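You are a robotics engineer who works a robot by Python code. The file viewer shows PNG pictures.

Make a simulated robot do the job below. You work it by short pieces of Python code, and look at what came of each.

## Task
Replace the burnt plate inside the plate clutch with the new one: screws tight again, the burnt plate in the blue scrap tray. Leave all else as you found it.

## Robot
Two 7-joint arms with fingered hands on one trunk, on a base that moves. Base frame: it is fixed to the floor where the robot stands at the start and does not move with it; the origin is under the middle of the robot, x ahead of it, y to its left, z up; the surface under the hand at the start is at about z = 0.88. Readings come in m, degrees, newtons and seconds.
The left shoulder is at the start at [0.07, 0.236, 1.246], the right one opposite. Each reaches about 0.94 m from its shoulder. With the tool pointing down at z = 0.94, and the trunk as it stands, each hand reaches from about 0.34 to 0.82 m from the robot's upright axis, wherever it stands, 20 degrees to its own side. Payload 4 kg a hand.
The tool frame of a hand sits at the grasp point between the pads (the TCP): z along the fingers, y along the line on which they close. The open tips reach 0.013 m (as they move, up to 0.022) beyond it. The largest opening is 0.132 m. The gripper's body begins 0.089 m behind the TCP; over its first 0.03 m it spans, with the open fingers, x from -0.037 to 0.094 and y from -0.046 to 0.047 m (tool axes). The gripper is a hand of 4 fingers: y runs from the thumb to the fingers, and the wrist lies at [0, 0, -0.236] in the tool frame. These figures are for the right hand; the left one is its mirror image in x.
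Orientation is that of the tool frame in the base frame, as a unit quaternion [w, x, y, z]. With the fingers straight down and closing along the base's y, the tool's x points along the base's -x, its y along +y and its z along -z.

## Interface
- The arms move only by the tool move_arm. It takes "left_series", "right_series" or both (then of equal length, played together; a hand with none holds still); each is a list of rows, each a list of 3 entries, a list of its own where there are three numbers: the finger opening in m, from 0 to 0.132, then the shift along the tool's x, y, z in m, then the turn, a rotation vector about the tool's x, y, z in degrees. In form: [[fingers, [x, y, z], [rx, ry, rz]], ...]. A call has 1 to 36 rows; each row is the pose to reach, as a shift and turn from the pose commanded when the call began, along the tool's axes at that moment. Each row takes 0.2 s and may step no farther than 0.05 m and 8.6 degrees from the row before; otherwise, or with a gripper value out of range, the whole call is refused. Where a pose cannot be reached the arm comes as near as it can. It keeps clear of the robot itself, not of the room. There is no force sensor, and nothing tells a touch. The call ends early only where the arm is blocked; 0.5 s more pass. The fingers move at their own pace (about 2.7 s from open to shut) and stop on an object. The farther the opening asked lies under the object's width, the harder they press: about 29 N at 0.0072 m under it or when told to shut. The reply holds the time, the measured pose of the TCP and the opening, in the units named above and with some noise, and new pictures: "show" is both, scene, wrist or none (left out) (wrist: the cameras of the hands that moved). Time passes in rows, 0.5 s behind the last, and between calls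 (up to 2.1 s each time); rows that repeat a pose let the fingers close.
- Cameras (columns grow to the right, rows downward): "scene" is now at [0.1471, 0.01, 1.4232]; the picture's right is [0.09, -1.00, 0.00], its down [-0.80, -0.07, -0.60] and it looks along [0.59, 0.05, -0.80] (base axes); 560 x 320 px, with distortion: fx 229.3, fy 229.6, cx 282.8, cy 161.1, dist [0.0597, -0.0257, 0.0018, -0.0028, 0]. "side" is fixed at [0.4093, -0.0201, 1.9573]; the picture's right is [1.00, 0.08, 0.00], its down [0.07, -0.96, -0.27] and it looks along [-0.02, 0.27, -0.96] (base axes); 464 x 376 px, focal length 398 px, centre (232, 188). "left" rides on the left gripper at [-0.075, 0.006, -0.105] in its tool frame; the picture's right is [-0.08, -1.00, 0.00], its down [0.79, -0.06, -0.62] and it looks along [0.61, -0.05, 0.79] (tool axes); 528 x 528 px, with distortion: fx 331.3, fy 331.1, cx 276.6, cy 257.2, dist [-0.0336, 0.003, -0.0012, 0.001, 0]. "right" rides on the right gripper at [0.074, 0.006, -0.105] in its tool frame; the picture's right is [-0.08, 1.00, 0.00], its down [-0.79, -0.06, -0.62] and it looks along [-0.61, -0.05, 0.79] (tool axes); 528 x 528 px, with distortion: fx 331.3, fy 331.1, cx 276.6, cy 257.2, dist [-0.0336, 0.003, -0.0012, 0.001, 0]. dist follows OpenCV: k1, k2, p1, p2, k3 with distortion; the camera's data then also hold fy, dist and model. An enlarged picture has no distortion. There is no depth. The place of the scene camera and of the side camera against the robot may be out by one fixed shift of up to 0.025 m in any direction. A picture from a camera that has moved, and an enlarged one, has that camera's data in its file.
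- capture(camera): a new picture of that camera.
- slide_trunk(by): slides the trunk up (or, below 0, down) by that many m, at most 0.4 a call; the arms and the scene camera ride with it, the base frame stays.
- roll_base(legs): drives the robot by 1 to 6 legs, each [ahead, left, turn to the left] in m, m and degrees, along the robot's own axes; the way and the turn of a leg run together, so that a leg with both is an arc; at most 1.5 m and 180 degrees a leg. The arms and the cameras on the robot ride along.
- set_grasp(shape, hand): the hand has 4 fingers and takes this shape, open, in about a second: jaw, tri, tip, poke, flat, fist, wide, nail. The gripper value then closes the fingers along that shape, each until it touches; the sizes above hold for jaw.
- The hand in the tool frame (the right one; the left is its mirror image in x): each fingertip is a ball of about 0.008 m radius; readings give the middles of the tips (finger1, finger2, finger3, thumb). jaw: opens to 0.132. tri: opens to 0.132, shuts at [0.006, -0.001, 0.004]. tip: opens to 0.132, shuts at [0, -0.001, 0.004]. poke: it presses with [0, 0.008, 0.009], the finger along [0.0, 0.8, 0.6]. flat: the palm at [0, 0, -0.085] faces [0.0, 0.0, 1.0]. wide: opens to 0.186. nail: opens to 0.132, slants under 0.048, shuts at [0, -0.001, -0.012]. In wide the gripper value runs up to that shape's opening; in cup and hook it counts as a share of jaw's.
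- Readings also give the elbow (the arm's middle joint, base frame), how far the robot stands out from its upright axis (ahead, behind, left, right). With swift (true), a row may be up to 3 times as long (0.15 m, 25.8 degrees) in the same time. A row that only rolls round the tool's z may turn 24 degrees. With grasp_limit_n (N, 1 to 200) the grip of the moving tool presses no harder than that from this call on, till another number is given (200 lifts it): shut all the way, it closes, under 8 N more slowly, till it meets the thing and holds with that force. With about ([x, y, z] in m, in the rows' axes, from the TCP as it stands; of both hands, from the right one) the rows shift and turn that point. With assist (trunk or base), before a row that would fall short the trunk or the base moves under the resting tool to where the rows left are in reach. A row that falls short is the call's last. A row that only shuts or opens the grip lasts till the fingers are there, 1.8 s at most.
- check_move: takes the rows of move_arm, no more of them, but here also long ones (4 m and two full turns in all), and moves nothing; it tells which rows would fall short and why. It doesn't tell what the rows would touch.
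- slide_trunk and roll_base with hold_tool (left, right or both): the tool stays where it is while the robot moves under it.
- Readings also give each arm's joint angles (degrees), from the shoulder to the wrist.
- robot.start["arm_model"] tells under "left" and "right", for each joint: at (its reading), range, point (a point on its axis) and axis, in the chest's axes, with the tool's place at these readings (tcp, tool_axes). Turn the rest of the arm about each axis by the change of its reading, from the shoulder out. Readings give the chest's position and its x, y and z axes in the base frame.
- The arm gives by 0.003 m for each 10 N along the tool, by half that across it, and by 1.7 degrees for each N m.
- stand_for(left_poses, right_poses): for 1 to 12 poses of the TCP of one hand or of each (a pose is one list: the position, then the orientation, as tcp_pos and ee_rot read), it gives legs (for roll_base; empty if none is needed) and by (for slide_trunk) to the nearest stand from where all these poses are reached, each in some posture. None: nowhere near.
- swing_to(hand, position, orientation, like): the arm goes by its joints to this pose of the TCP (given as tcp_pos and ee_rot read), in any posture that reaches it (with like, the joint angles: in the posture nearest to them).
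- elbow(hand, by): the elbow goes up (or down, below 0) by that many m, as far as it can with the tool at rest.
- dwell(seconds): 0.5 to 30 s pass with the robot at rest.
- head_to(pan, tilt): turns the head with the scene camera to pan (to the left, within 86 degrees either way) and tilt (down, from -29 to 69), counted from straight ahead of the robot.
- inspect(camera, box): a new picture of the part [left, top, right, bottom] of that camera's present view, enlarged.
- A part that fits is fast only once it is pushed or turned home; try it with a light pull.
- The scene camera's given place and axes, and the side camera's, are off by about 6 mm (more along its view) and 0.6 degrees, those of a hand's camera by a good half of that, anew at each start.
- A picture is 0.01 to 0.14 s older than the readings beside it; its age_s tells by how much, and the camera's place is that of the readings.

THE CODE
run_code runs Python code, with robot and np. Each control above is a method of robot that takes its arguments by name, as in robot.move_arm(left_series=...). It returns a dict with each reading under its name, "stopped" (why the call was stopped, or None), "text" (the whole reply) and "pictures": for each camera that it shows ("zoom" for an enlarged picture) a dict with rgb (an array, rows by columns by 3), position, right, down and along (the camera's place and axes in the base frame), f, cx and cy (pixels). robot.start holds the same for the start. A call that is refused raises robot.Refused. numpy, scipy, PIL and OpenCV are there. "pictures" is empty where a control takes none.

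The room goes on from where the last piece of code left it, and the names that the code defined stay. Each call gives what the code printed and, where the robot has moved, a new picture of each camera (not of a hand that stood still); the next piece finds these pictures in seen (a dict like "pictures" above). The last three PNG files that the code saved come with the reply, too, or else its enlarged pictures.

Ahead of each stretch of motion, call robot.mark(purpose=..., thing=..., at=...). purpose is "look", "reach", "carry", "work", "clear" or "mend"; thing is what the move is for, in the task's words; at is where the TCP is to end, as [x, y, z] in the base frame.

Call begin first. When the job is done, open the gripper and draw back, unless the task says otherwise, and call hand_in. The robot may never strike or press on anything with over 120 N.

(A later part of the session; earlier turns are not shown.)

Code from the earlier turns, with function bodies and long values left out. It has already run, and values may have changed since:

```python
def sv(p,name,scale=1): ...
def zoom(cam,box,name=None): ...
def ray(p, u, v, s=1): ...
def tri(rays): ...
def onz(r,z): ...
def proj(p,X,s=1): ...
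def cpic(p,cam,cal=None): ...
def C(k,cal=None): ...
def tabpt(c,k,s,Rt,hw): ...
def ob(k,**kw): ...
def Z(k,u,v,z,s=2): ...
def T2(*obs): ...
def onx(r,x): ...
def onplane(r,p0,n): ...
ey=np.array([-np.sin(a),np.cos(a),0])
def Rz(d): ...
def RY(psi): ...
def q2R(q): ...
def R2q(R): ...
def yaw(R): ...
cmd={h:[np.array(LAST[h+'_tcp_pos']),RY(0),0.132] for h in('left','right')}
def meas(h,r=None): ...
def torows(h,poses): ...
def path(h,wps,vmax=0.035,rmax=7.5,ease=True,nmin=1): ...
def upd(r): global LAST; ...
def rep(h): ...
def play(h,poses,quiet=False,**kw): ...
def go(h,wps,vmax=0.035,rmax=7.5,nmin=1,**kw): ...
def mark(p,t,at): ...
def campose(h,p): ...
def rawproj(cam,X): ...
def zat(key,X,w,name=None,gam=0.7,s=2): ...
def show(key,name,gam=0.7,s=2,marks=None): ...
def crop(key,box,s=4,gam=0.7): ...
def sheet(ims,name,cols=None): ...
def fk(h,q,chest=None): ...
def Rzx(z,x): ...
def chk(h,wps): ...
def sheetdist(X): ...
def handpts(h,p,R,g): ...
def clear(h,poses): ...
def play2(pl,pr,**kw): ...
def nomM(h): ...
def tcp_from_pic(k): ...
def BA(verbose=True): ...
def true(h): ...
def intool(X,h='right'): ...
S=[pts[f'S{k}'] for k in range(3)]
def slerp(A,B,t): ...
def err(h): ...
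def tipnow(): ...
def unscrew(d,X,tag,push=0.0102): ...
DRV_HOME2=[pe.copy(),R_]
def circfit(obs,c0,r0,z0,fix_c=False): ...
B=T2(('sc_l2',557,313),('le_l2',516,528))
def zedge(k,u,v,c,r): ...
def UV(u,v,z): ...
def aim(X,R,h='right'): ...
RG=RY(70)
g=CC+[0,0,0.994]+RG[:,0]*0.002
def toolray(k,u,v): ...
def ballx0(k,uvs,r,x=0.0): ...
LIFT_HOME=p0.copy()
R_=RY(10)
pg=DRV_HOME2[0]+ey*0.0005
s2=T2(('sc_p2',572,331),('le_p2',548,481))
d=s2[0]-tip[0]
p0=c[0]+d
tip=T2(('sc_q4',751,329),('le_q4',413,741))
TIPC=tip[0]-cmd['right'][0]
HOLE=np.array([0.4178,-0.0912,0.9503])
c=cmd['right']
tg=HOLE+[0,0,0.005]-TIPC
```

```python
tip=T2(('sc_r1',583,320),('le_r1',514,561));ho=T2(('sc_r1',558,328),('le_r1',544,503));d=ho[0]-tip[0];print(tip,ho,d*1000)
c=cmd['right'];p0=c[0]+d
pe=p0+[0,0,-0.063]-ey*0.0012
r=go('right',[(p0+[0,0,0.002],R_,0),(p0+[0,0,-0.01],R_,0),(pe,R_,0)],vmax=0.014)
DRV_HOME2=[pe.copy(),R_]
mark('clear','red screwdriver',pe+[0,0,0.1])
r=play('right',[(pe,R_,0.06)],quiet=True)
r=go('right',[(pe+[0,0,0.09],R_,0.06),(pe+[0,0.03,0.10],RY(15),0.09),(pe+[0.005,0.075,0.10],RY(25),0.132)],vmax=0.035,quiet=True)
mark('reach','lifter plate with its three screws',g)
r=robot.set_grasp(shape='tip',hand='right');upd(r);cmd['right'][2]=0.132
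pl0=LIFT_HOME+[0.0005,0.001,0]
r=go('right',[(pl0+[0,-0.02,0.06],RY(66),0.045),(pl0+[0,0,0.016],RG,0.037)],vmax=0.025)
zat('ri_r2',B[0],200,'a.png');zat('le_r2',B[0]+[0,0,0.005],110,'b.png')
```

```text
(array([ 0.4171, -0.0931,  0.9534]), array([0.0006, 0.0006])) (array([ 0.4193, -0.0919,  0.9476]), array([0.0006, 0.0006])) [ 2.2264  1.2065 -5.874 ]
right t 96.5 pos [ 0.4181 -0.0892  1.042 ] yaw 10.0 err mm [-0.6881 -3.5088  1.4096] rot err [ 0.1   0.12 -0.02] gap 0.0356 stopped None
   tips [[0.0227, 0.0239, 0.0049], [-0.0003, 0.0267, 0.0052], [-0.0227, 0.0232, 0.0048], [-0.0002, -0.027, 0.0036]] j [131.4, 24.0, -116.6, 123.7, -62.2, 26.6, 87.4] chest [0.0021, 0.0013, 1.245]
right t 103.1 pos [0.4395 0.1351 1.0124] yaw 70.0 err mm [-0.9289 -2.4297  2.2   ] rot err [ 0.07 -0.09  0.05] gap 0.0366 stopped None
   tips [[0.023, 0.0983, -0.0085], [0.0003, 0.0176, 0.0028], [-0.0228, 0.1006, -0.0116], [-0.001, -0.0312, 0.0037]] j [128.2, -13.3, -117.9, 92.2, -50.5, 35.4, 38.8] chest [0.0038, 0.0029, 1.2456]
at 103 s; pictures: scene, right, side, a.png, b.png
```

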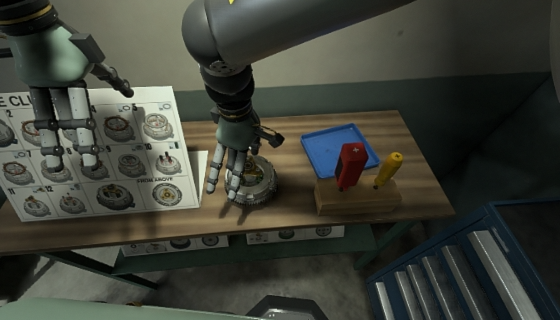

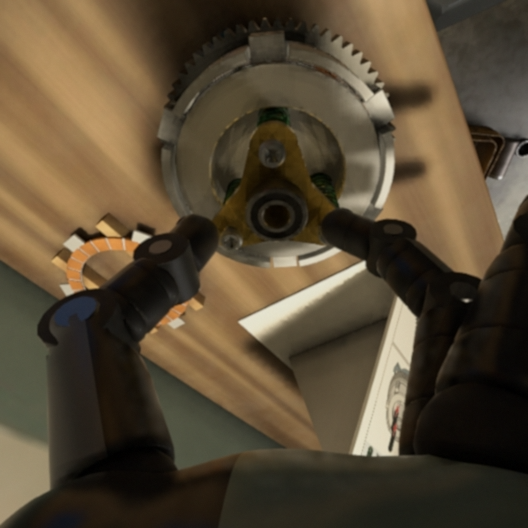

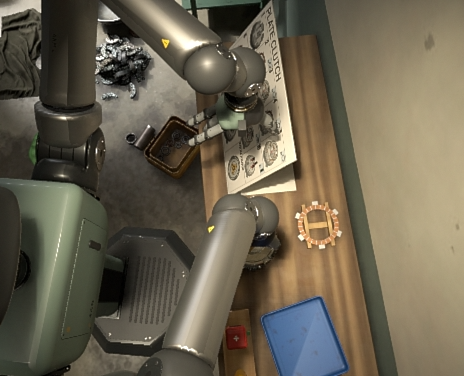

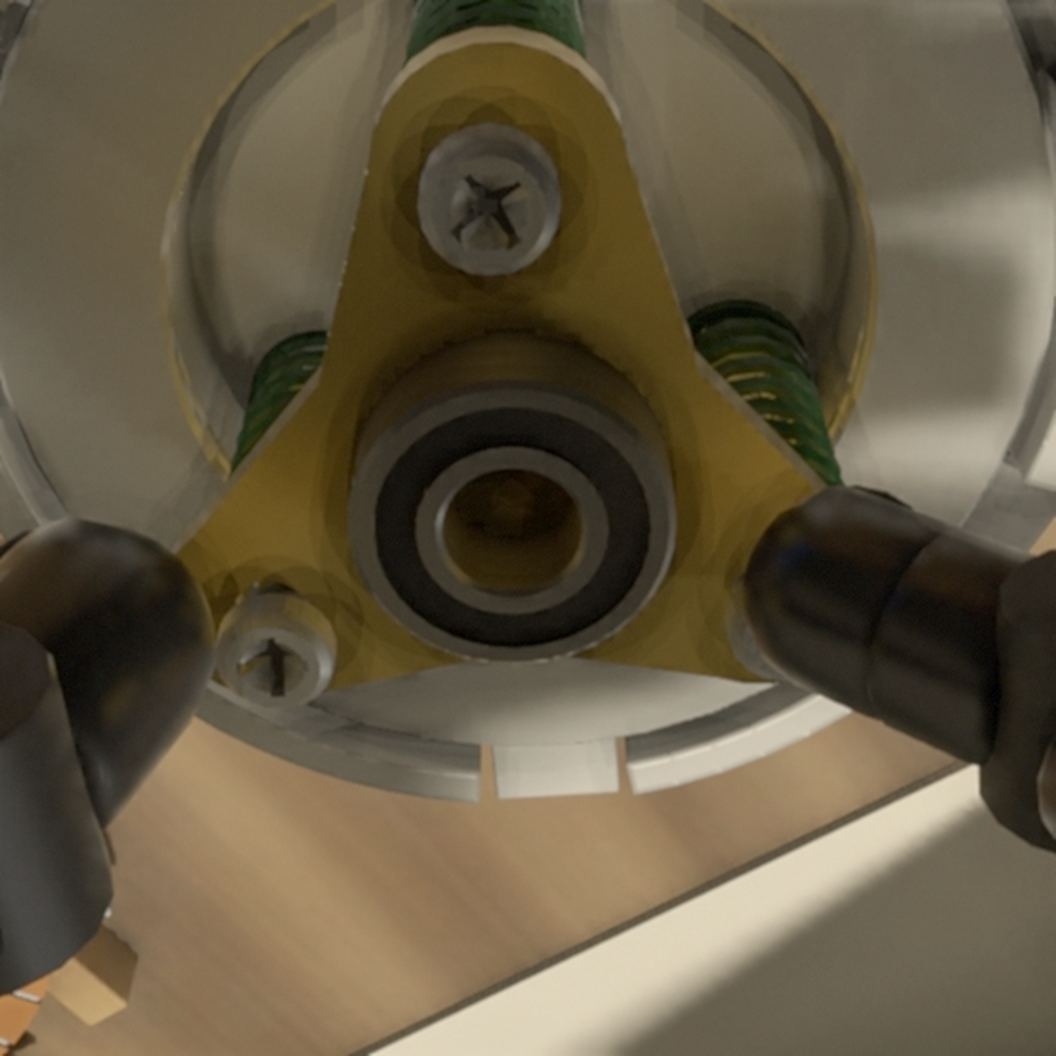

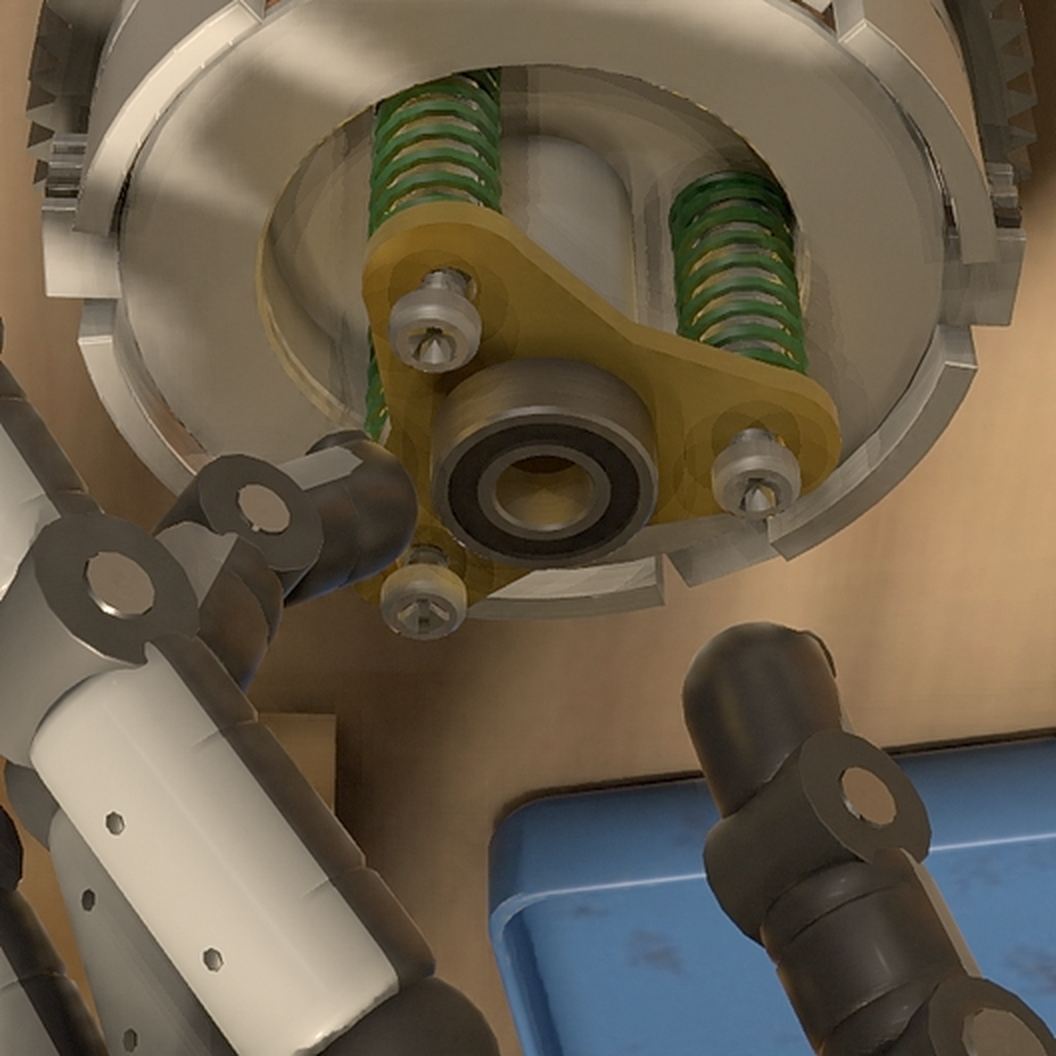

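```python
zat('ri_r3',B[0],200,'a.png');zat('le_r3',B[0]+[0,0,0.005],110,'b.png')
```

```text
at 103 s; pictures: a.png, b.png
```

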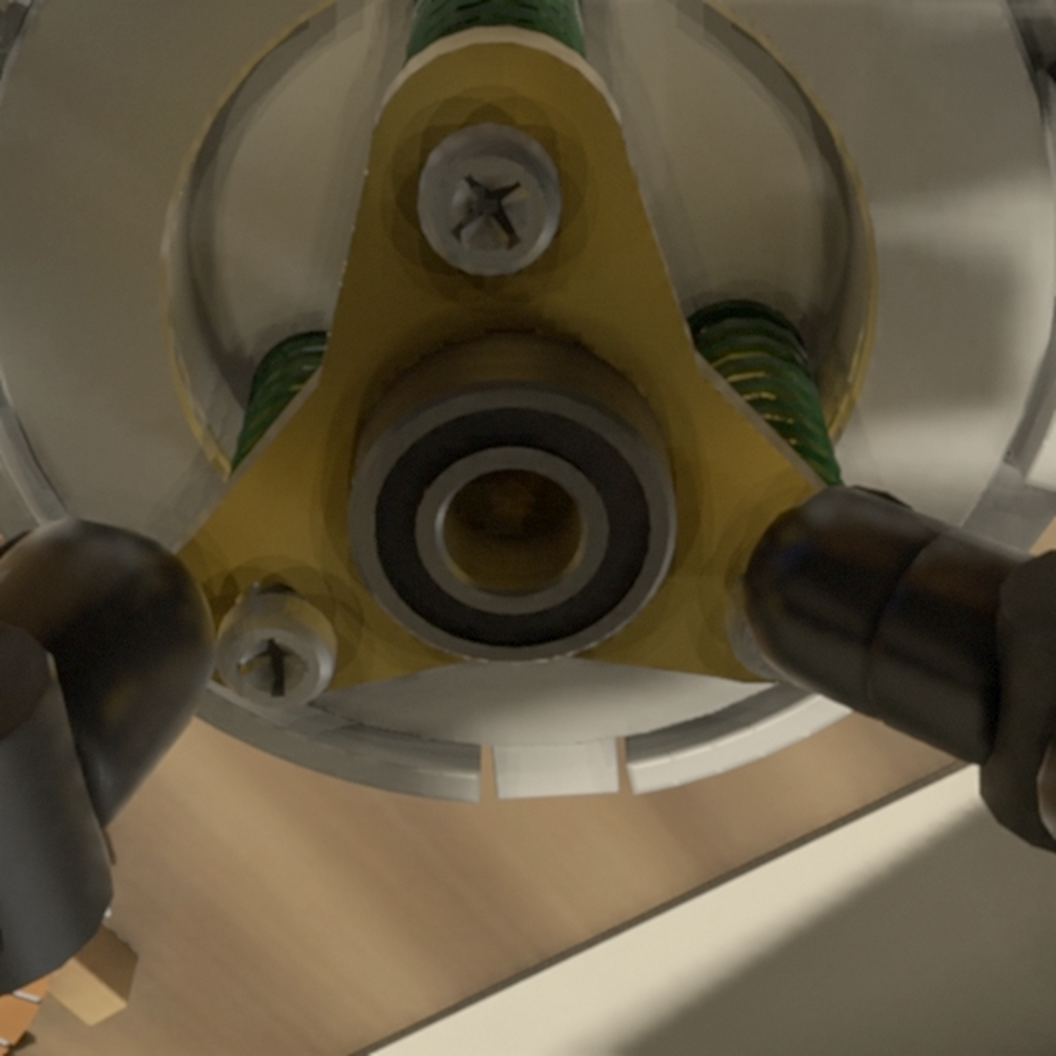

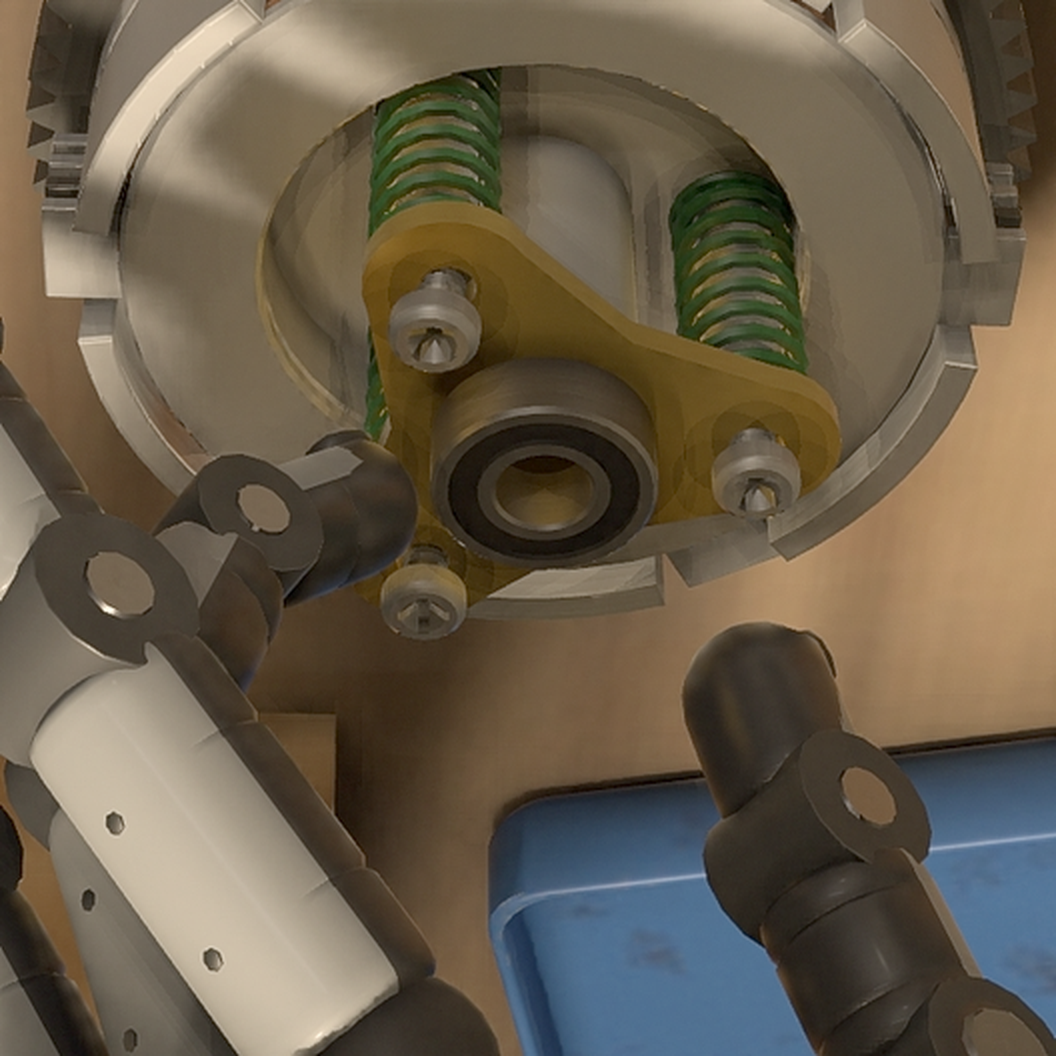

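```python
pm,Rm=tcp_from_pic('ri_r3')
Bn=T2(('le_r3',546,492),('ri_r3',512,529));bt=Rm.T@(Bn[0]-pm);print(Bn,bt,pm-cmd['right'][0])
c=cmd['right'];p0=c[0]+RG@np.array([bt[0]+0.002,bt[1]+0.001,0])+[0,0,-0.0190]
print(p0-LIFT_HOME)
LIFT_HOME=p0.copy()
r=play('right',[(p0+[0,0,z],RG,0.037) for z in(0.018,0.014,0.008,0.003,0.0)])
zat('ri_r4',B[0],200,'a.png')
r=play('right',[(p0,RG,0.021)],grasp_limit_n=18)
zat('ri_r5',B[0],200,'b.png');zat('le_r5',B[0]+[0,0,0.005],110,'c.png')
```

```text
(array([0.4416, 0.1352, 0.9889]), array([0.0003, 0.0003])) [-0.0026 -0.0022  0.0207] [-0.0019 -0.0039 -0.0006]
[ 0.0019  0.0011 -0.003 ]
right t 104.6 pos [0.4394 0.1376 0.994 ] yaw 70.2 err mm [-2.3813 -0.0237  2.8   ] rot err [0.25 0.04 0.21] gap 0.0389 stopped None
   tips [[0.0234, 0.1004, -0.0107], [-0.0004, 0.0262, 0.0043], [-0.0231, 0.1014, -0.0116], [0.0007, -0.0291, 0.0033]] j [126.2, -13.9, -118.8, 91.7, -49.9, 33.7, 38.8] chest [0.0027, 0.0021, 1.2455]
right t 105.3 pos [0.4398 0.1371 0.995 ] yaw 70.2 err mm [-1.9813 -0.5237  3.8   ] rot err [0.28 0.2  0.21] gap 0.0356 stopped None
   tips [[0.0234, 0.1004, -0.0107], [0.0, 0.0241, 0.0052], [-0.0231, 0.1014, -0.0116], [0.0004, -0.0282, 0.004]] j [126.2, -13.9, -118.8, 91.7, -49.9, 33.8, 38.8] chest [0.0024, 0.0021, 1.2454]
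at 106 s; pictures: scene, right, side, a.png, b.png, c.png
```

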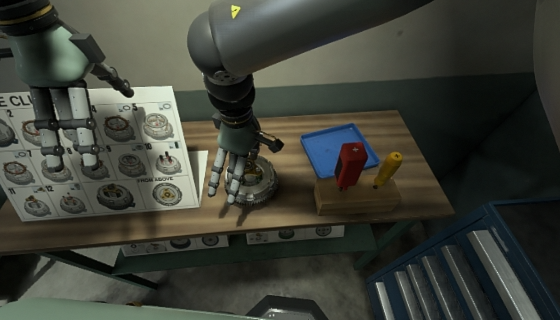

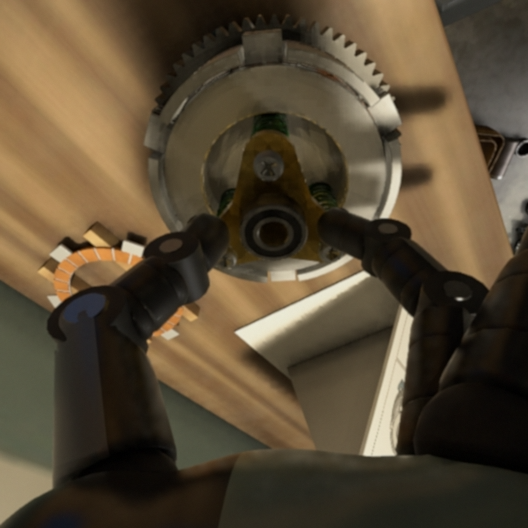

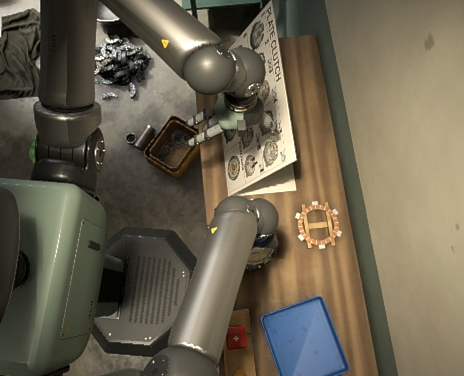

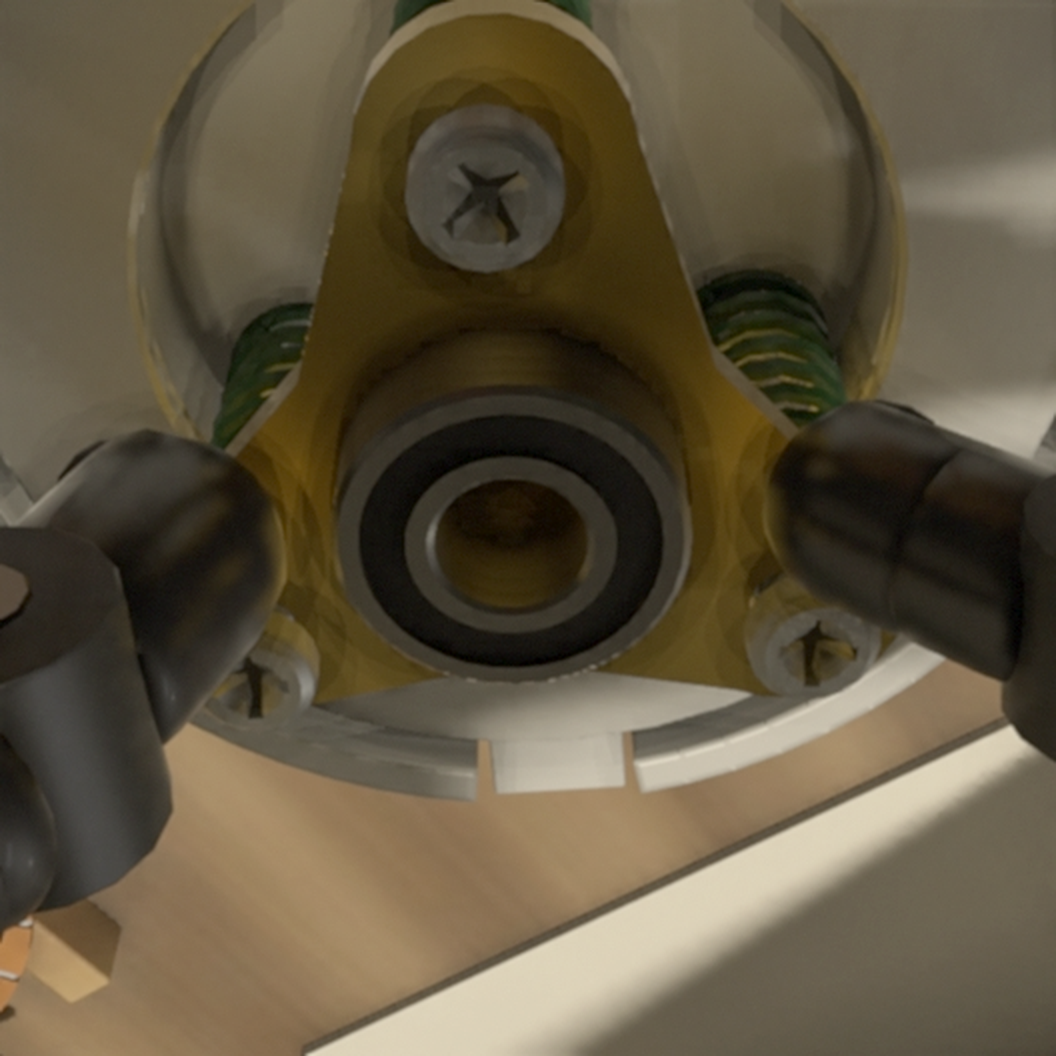

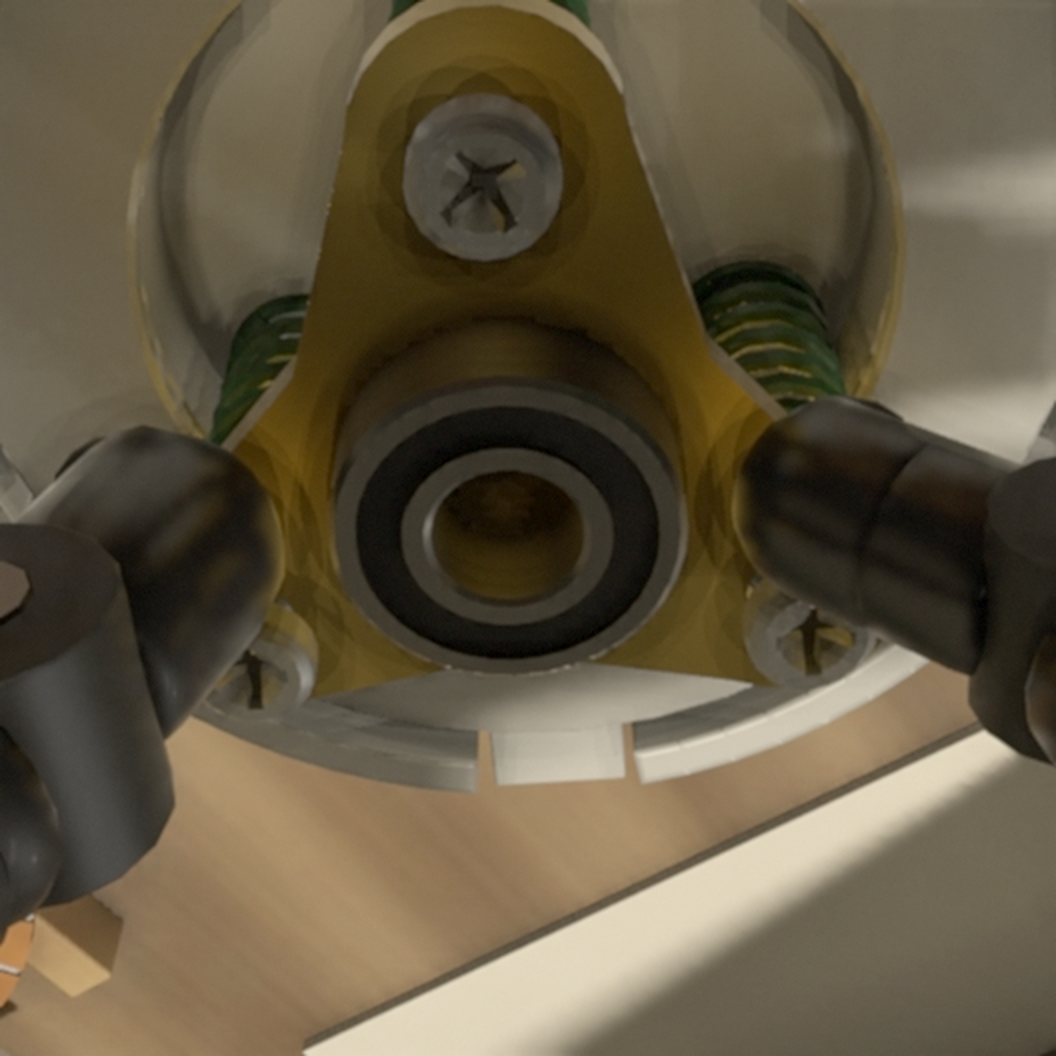

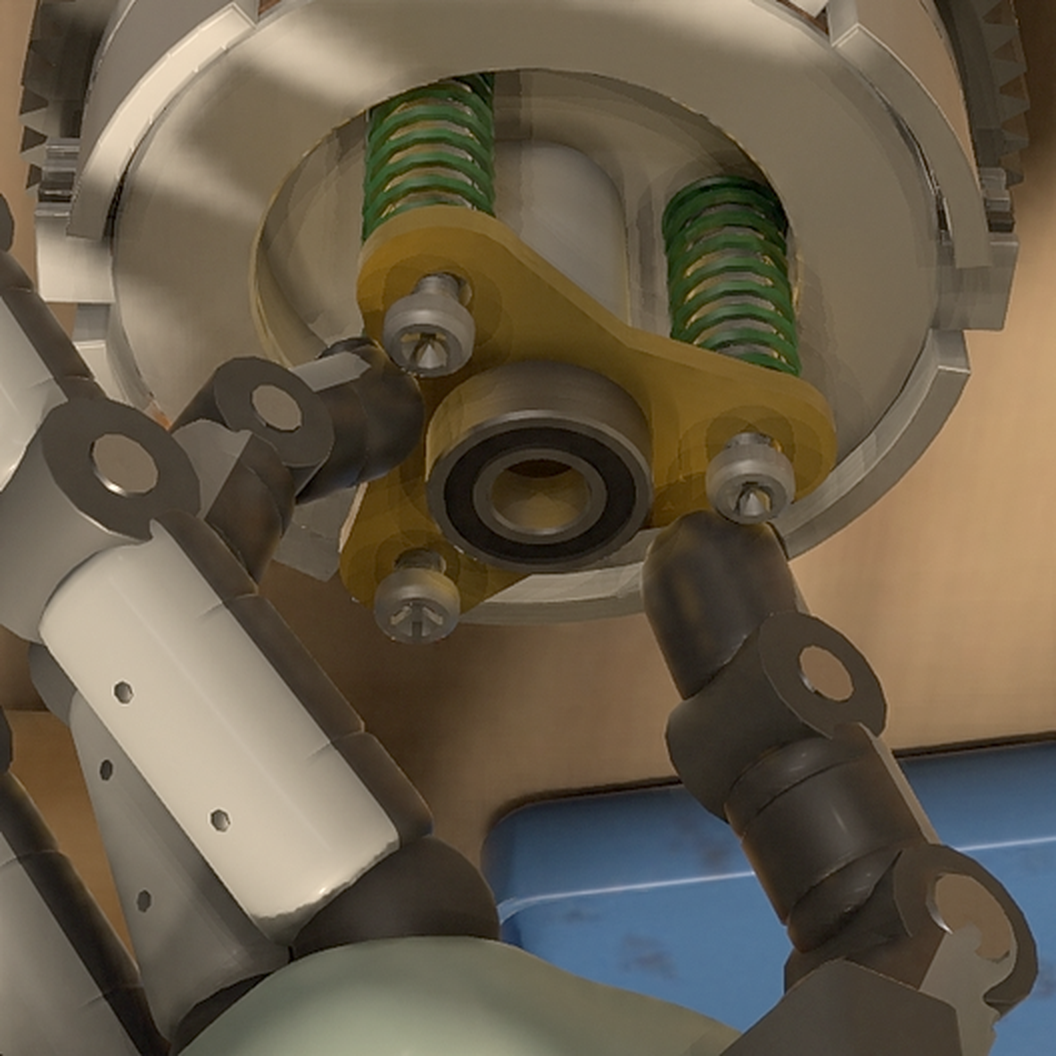

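```python
p0=p0+[0,0,0.0026];LIFT_HOME=p0.copy()
r=play('right',[(p0,RG,0.021)]*4)
zat('ri_r6',B[0],200,'b.png');zat('le_r6',B[0]+[0,0,0.005],110,'c.png')
```

```text
right t 106.9 pos [0.4391 0.1352 0.9942] yaw 69.7 err mm [-2.6813 -2.4237  0.4   ] rot err [-0.16  0.03 -0.27] gap 0.029 stopped None
   tips [[0.0231, 0.0854, 0.0012], [0.0, 0.0156, 0.003], [-0.0225, 0.0814, 0.0015], [0.0001, -0.0238, 0.0037]] j [126.3, -14.0, -118.8, 91.8, -50.3, 33.8, 39.2] chest [0.0028, 0.0017, 1.2454]
at 107 s; pictures: scene, right, side, b.png, c.png
```

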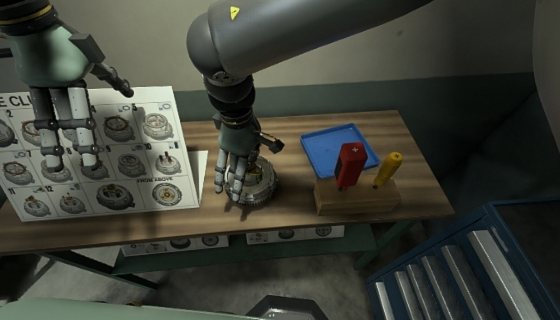

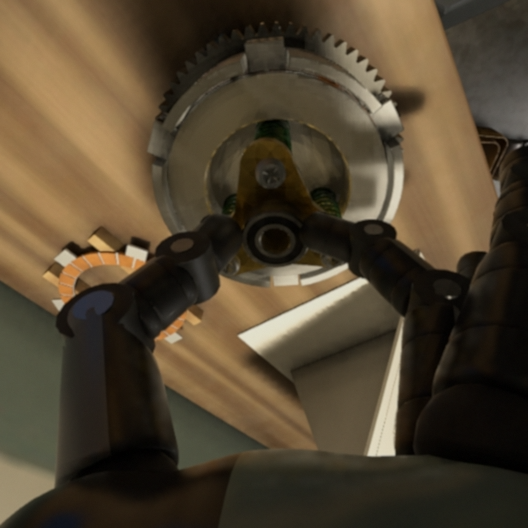

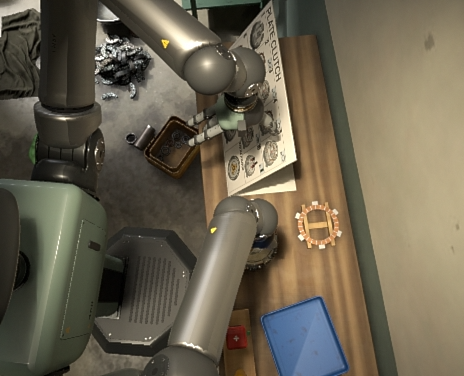

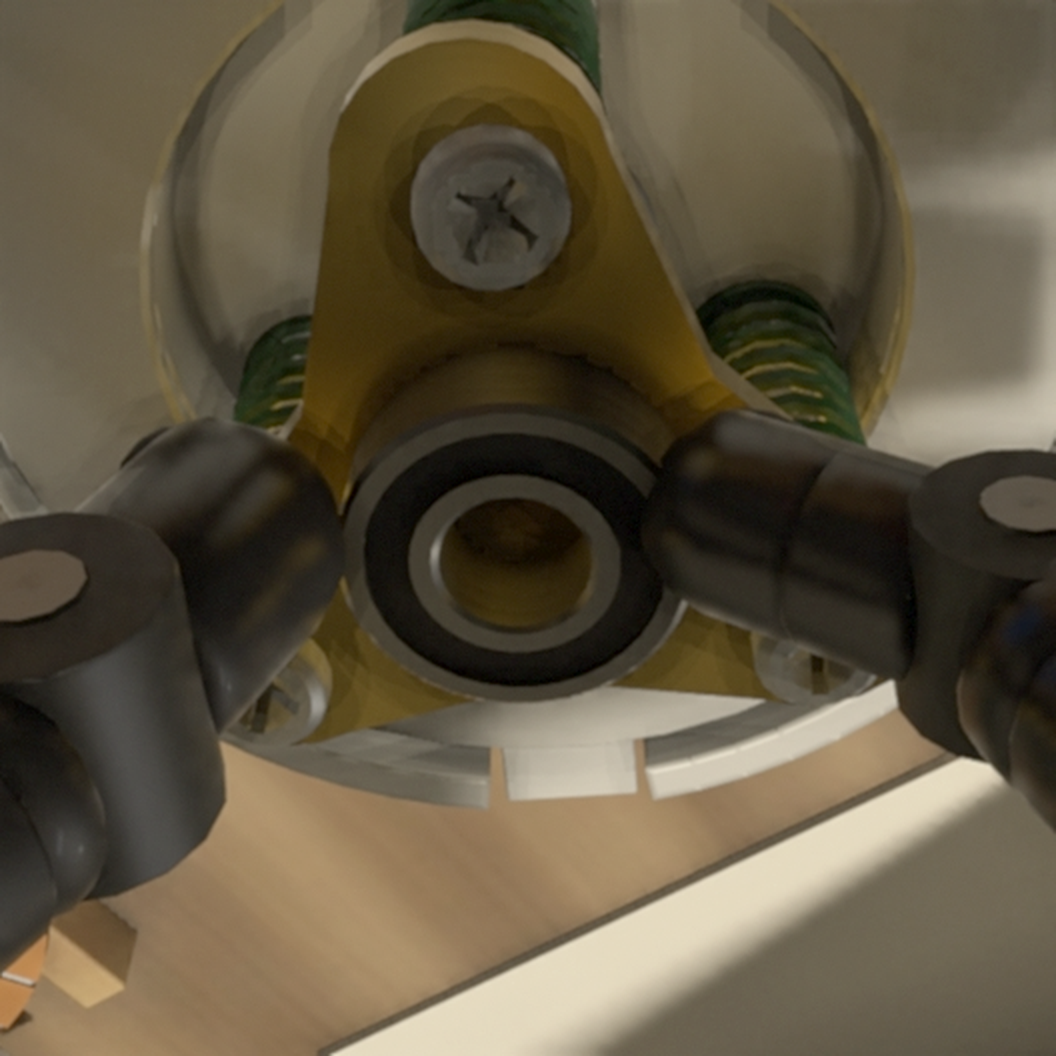

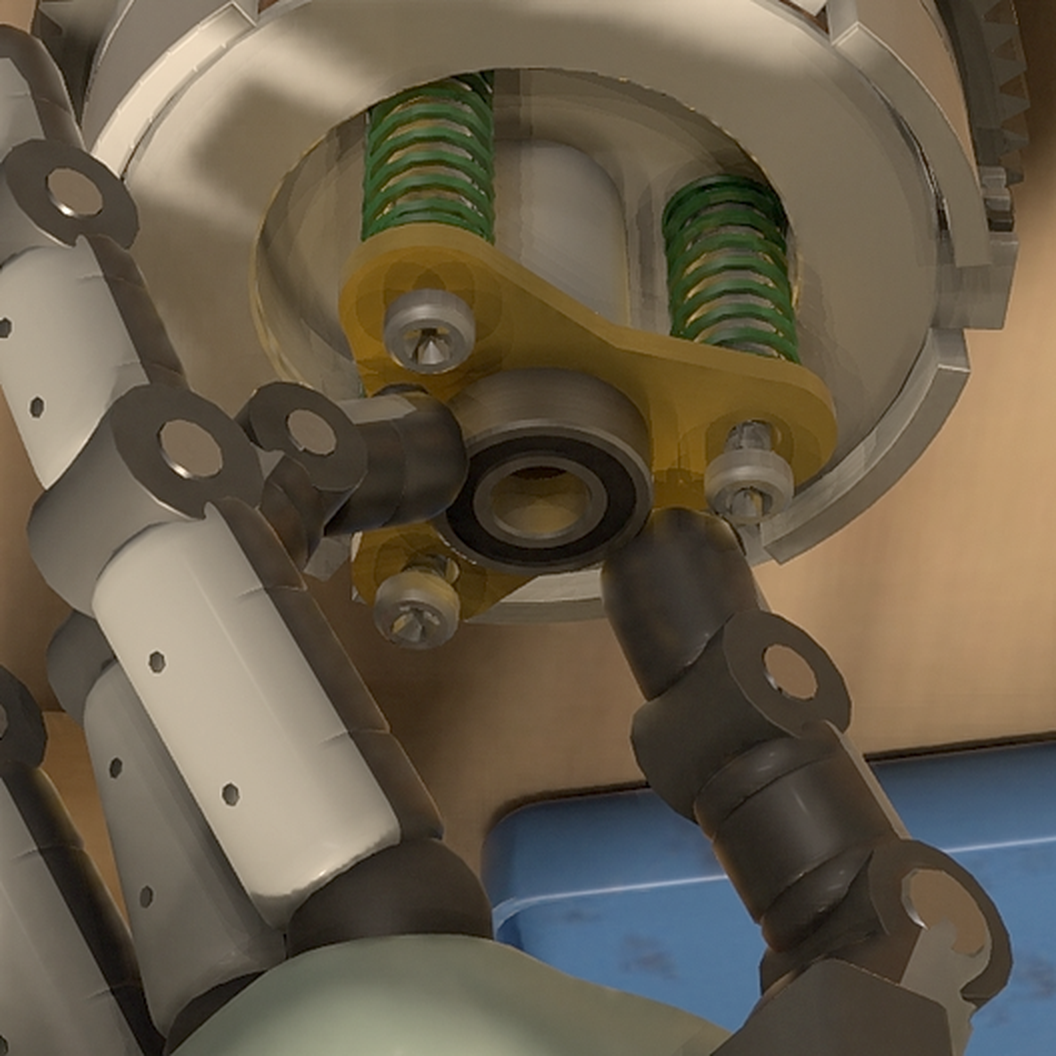

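```python
mark('carry','lifter plate with its screws to the bench',UV(0.235,-0.095,0.897))
r=play('right',[(p0+[0,0,z],RG,0.021) for z in(0,0.001,0.004,0.008,0.012,0.015)],grasp_limit_n=8)
zat('ri_r7',B[0]+[0,0,0.012],200,'a.png');zat('le_r7',B[0]+[0,0,0.005],110,'b.png');zat('sc_r7',B[0]+[0,0,0.005],70,'c.png')
```

```text
right t 108.6 pos [0.4395 0.1383 1.0083] yaw 70.0 err mm [-2.2813  0.6763 -0.5   ] rot err [ 0.07 -0.09  0.05] gap 0.0185 stopped None
   tips [[0.0234, 0.0788, 0.0035], [0.0005, 0.0121, 0.0037], [-0.0228, 0.0788, 0.0031], [0.0002, -0.0179, 0.0019]] j [127.6, -13.6, -117.8, 91.7, -50.8, 35.1, 38.6] chest [0.0031, 0.0025, 1.2454]
at 109 s; pictures: scene, right, side, a.png, b.png, c.png
```

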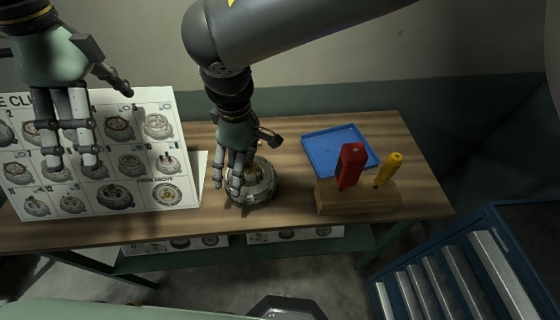

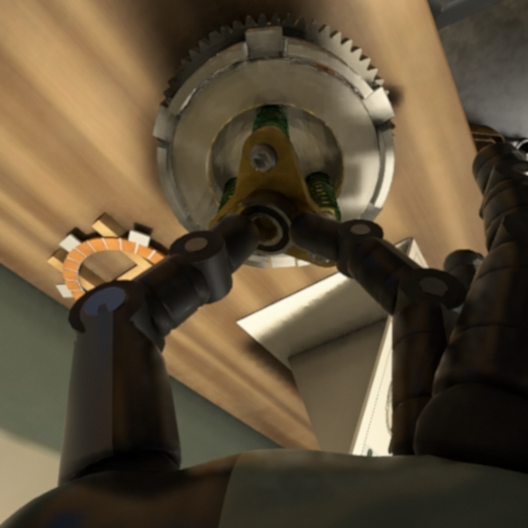

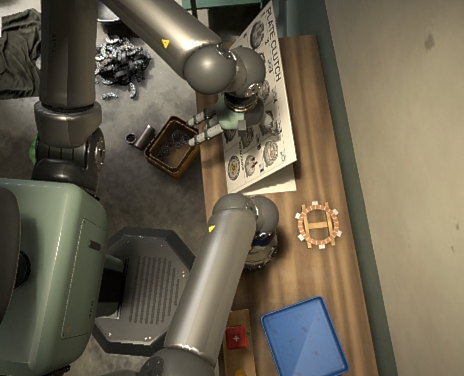

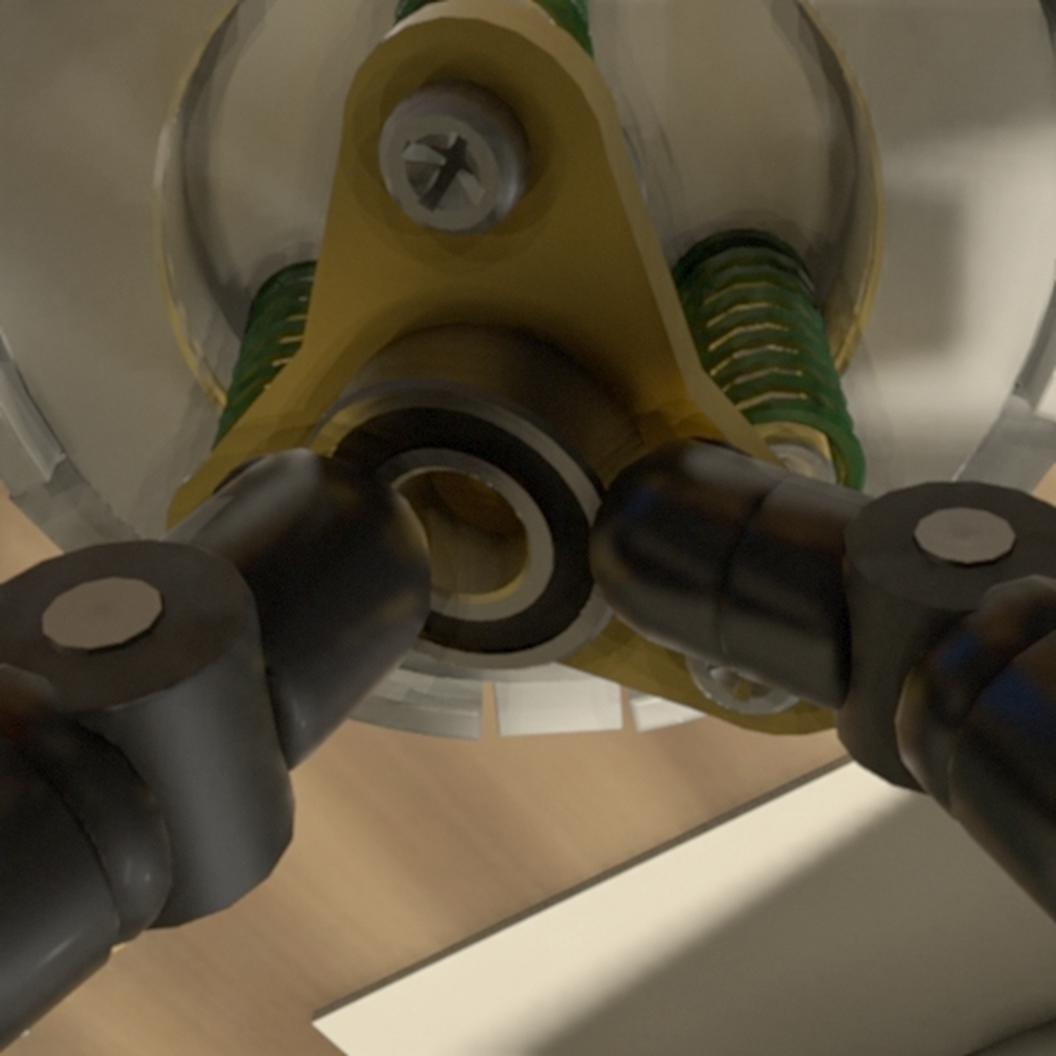

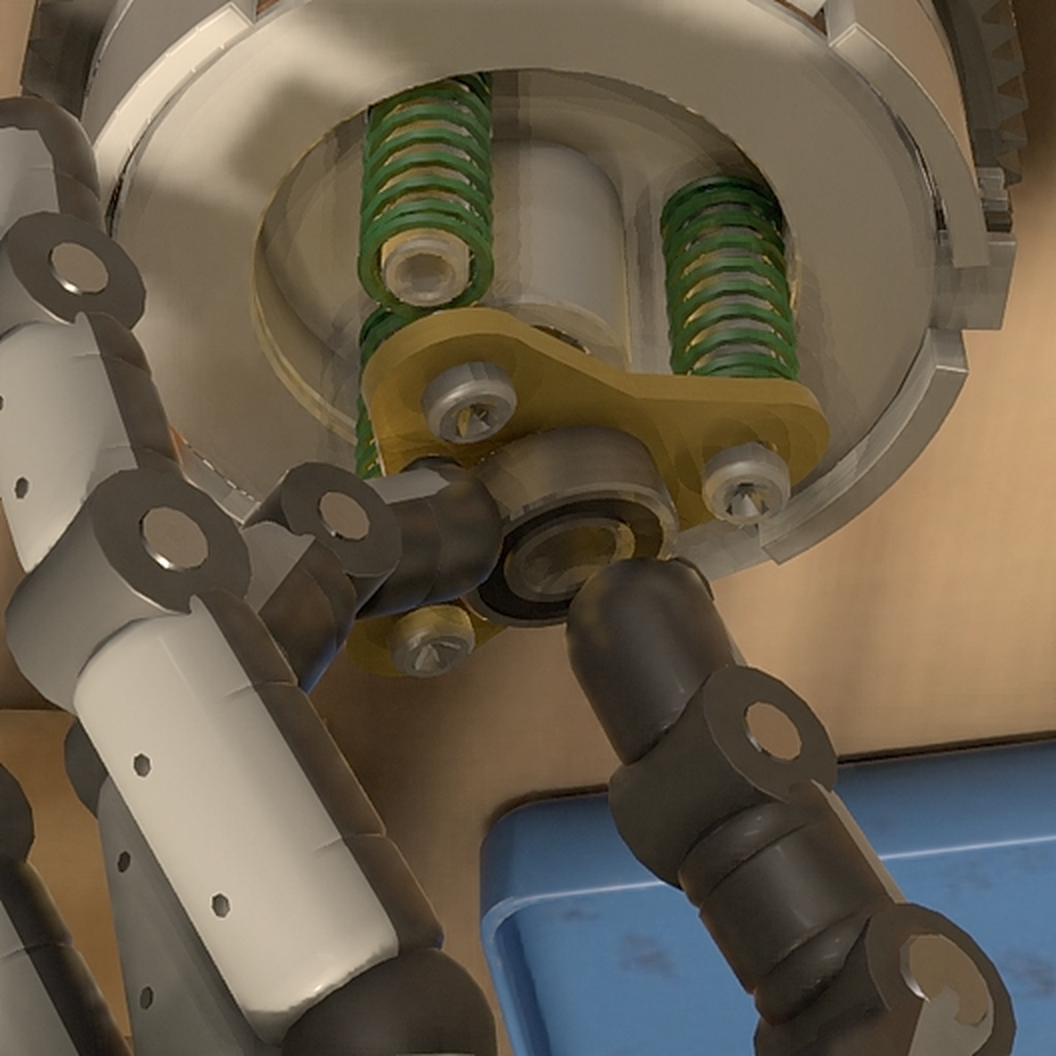

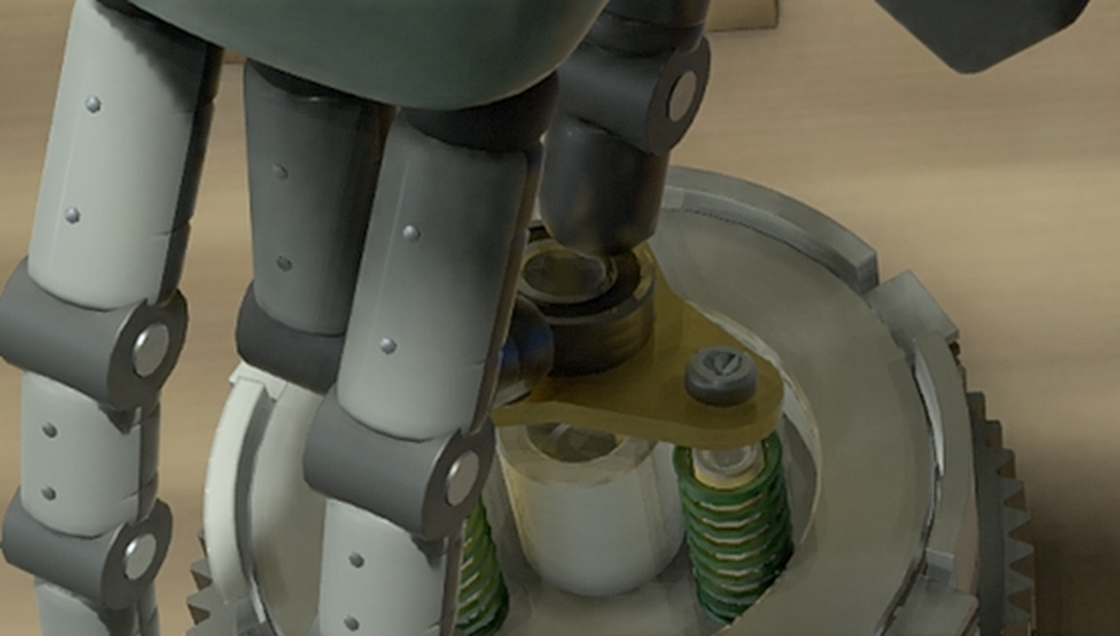

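```python
mark('mend','lifter plate: set it back on its posts',p0+[0,0,0.008])
r=play('right',[(p0+[0,0,z],RG,0.021) for z in(0.013,0.011,0.009,0.0075)])
zat('ri_r8',B[0]+[0,0,0.004],200,'a.png');zat('le_r8',B[0]+[0,0,0.005],110,'b.png');zat('sc_r8',B[0]+[0,0,0.005],70,'c.png')
```

```text
right t 109.8 pos [0.4405 0.1364 1.0006] yaw 70.0 err mm [-1.2813 -1.2237 -0.7   ] rot err [ 0.07 -0.09 -0.04] gap 0.0208 stopped None
   tips [[0.022, 0.1024, -0.0119], [0.0001, 0.0194, 0.005], [-0.0234, 0.1032, -0.0115], [-0.0001, -0.019, 0.0025]] j [127.4, -14.0, -119.1, 91.9, -49.2, 34.6, 39.3] chest [0.0039, 0.0022, 1.2455]
at 110 s; pictures: scene, right, side, a.png, b.png, c.png
```

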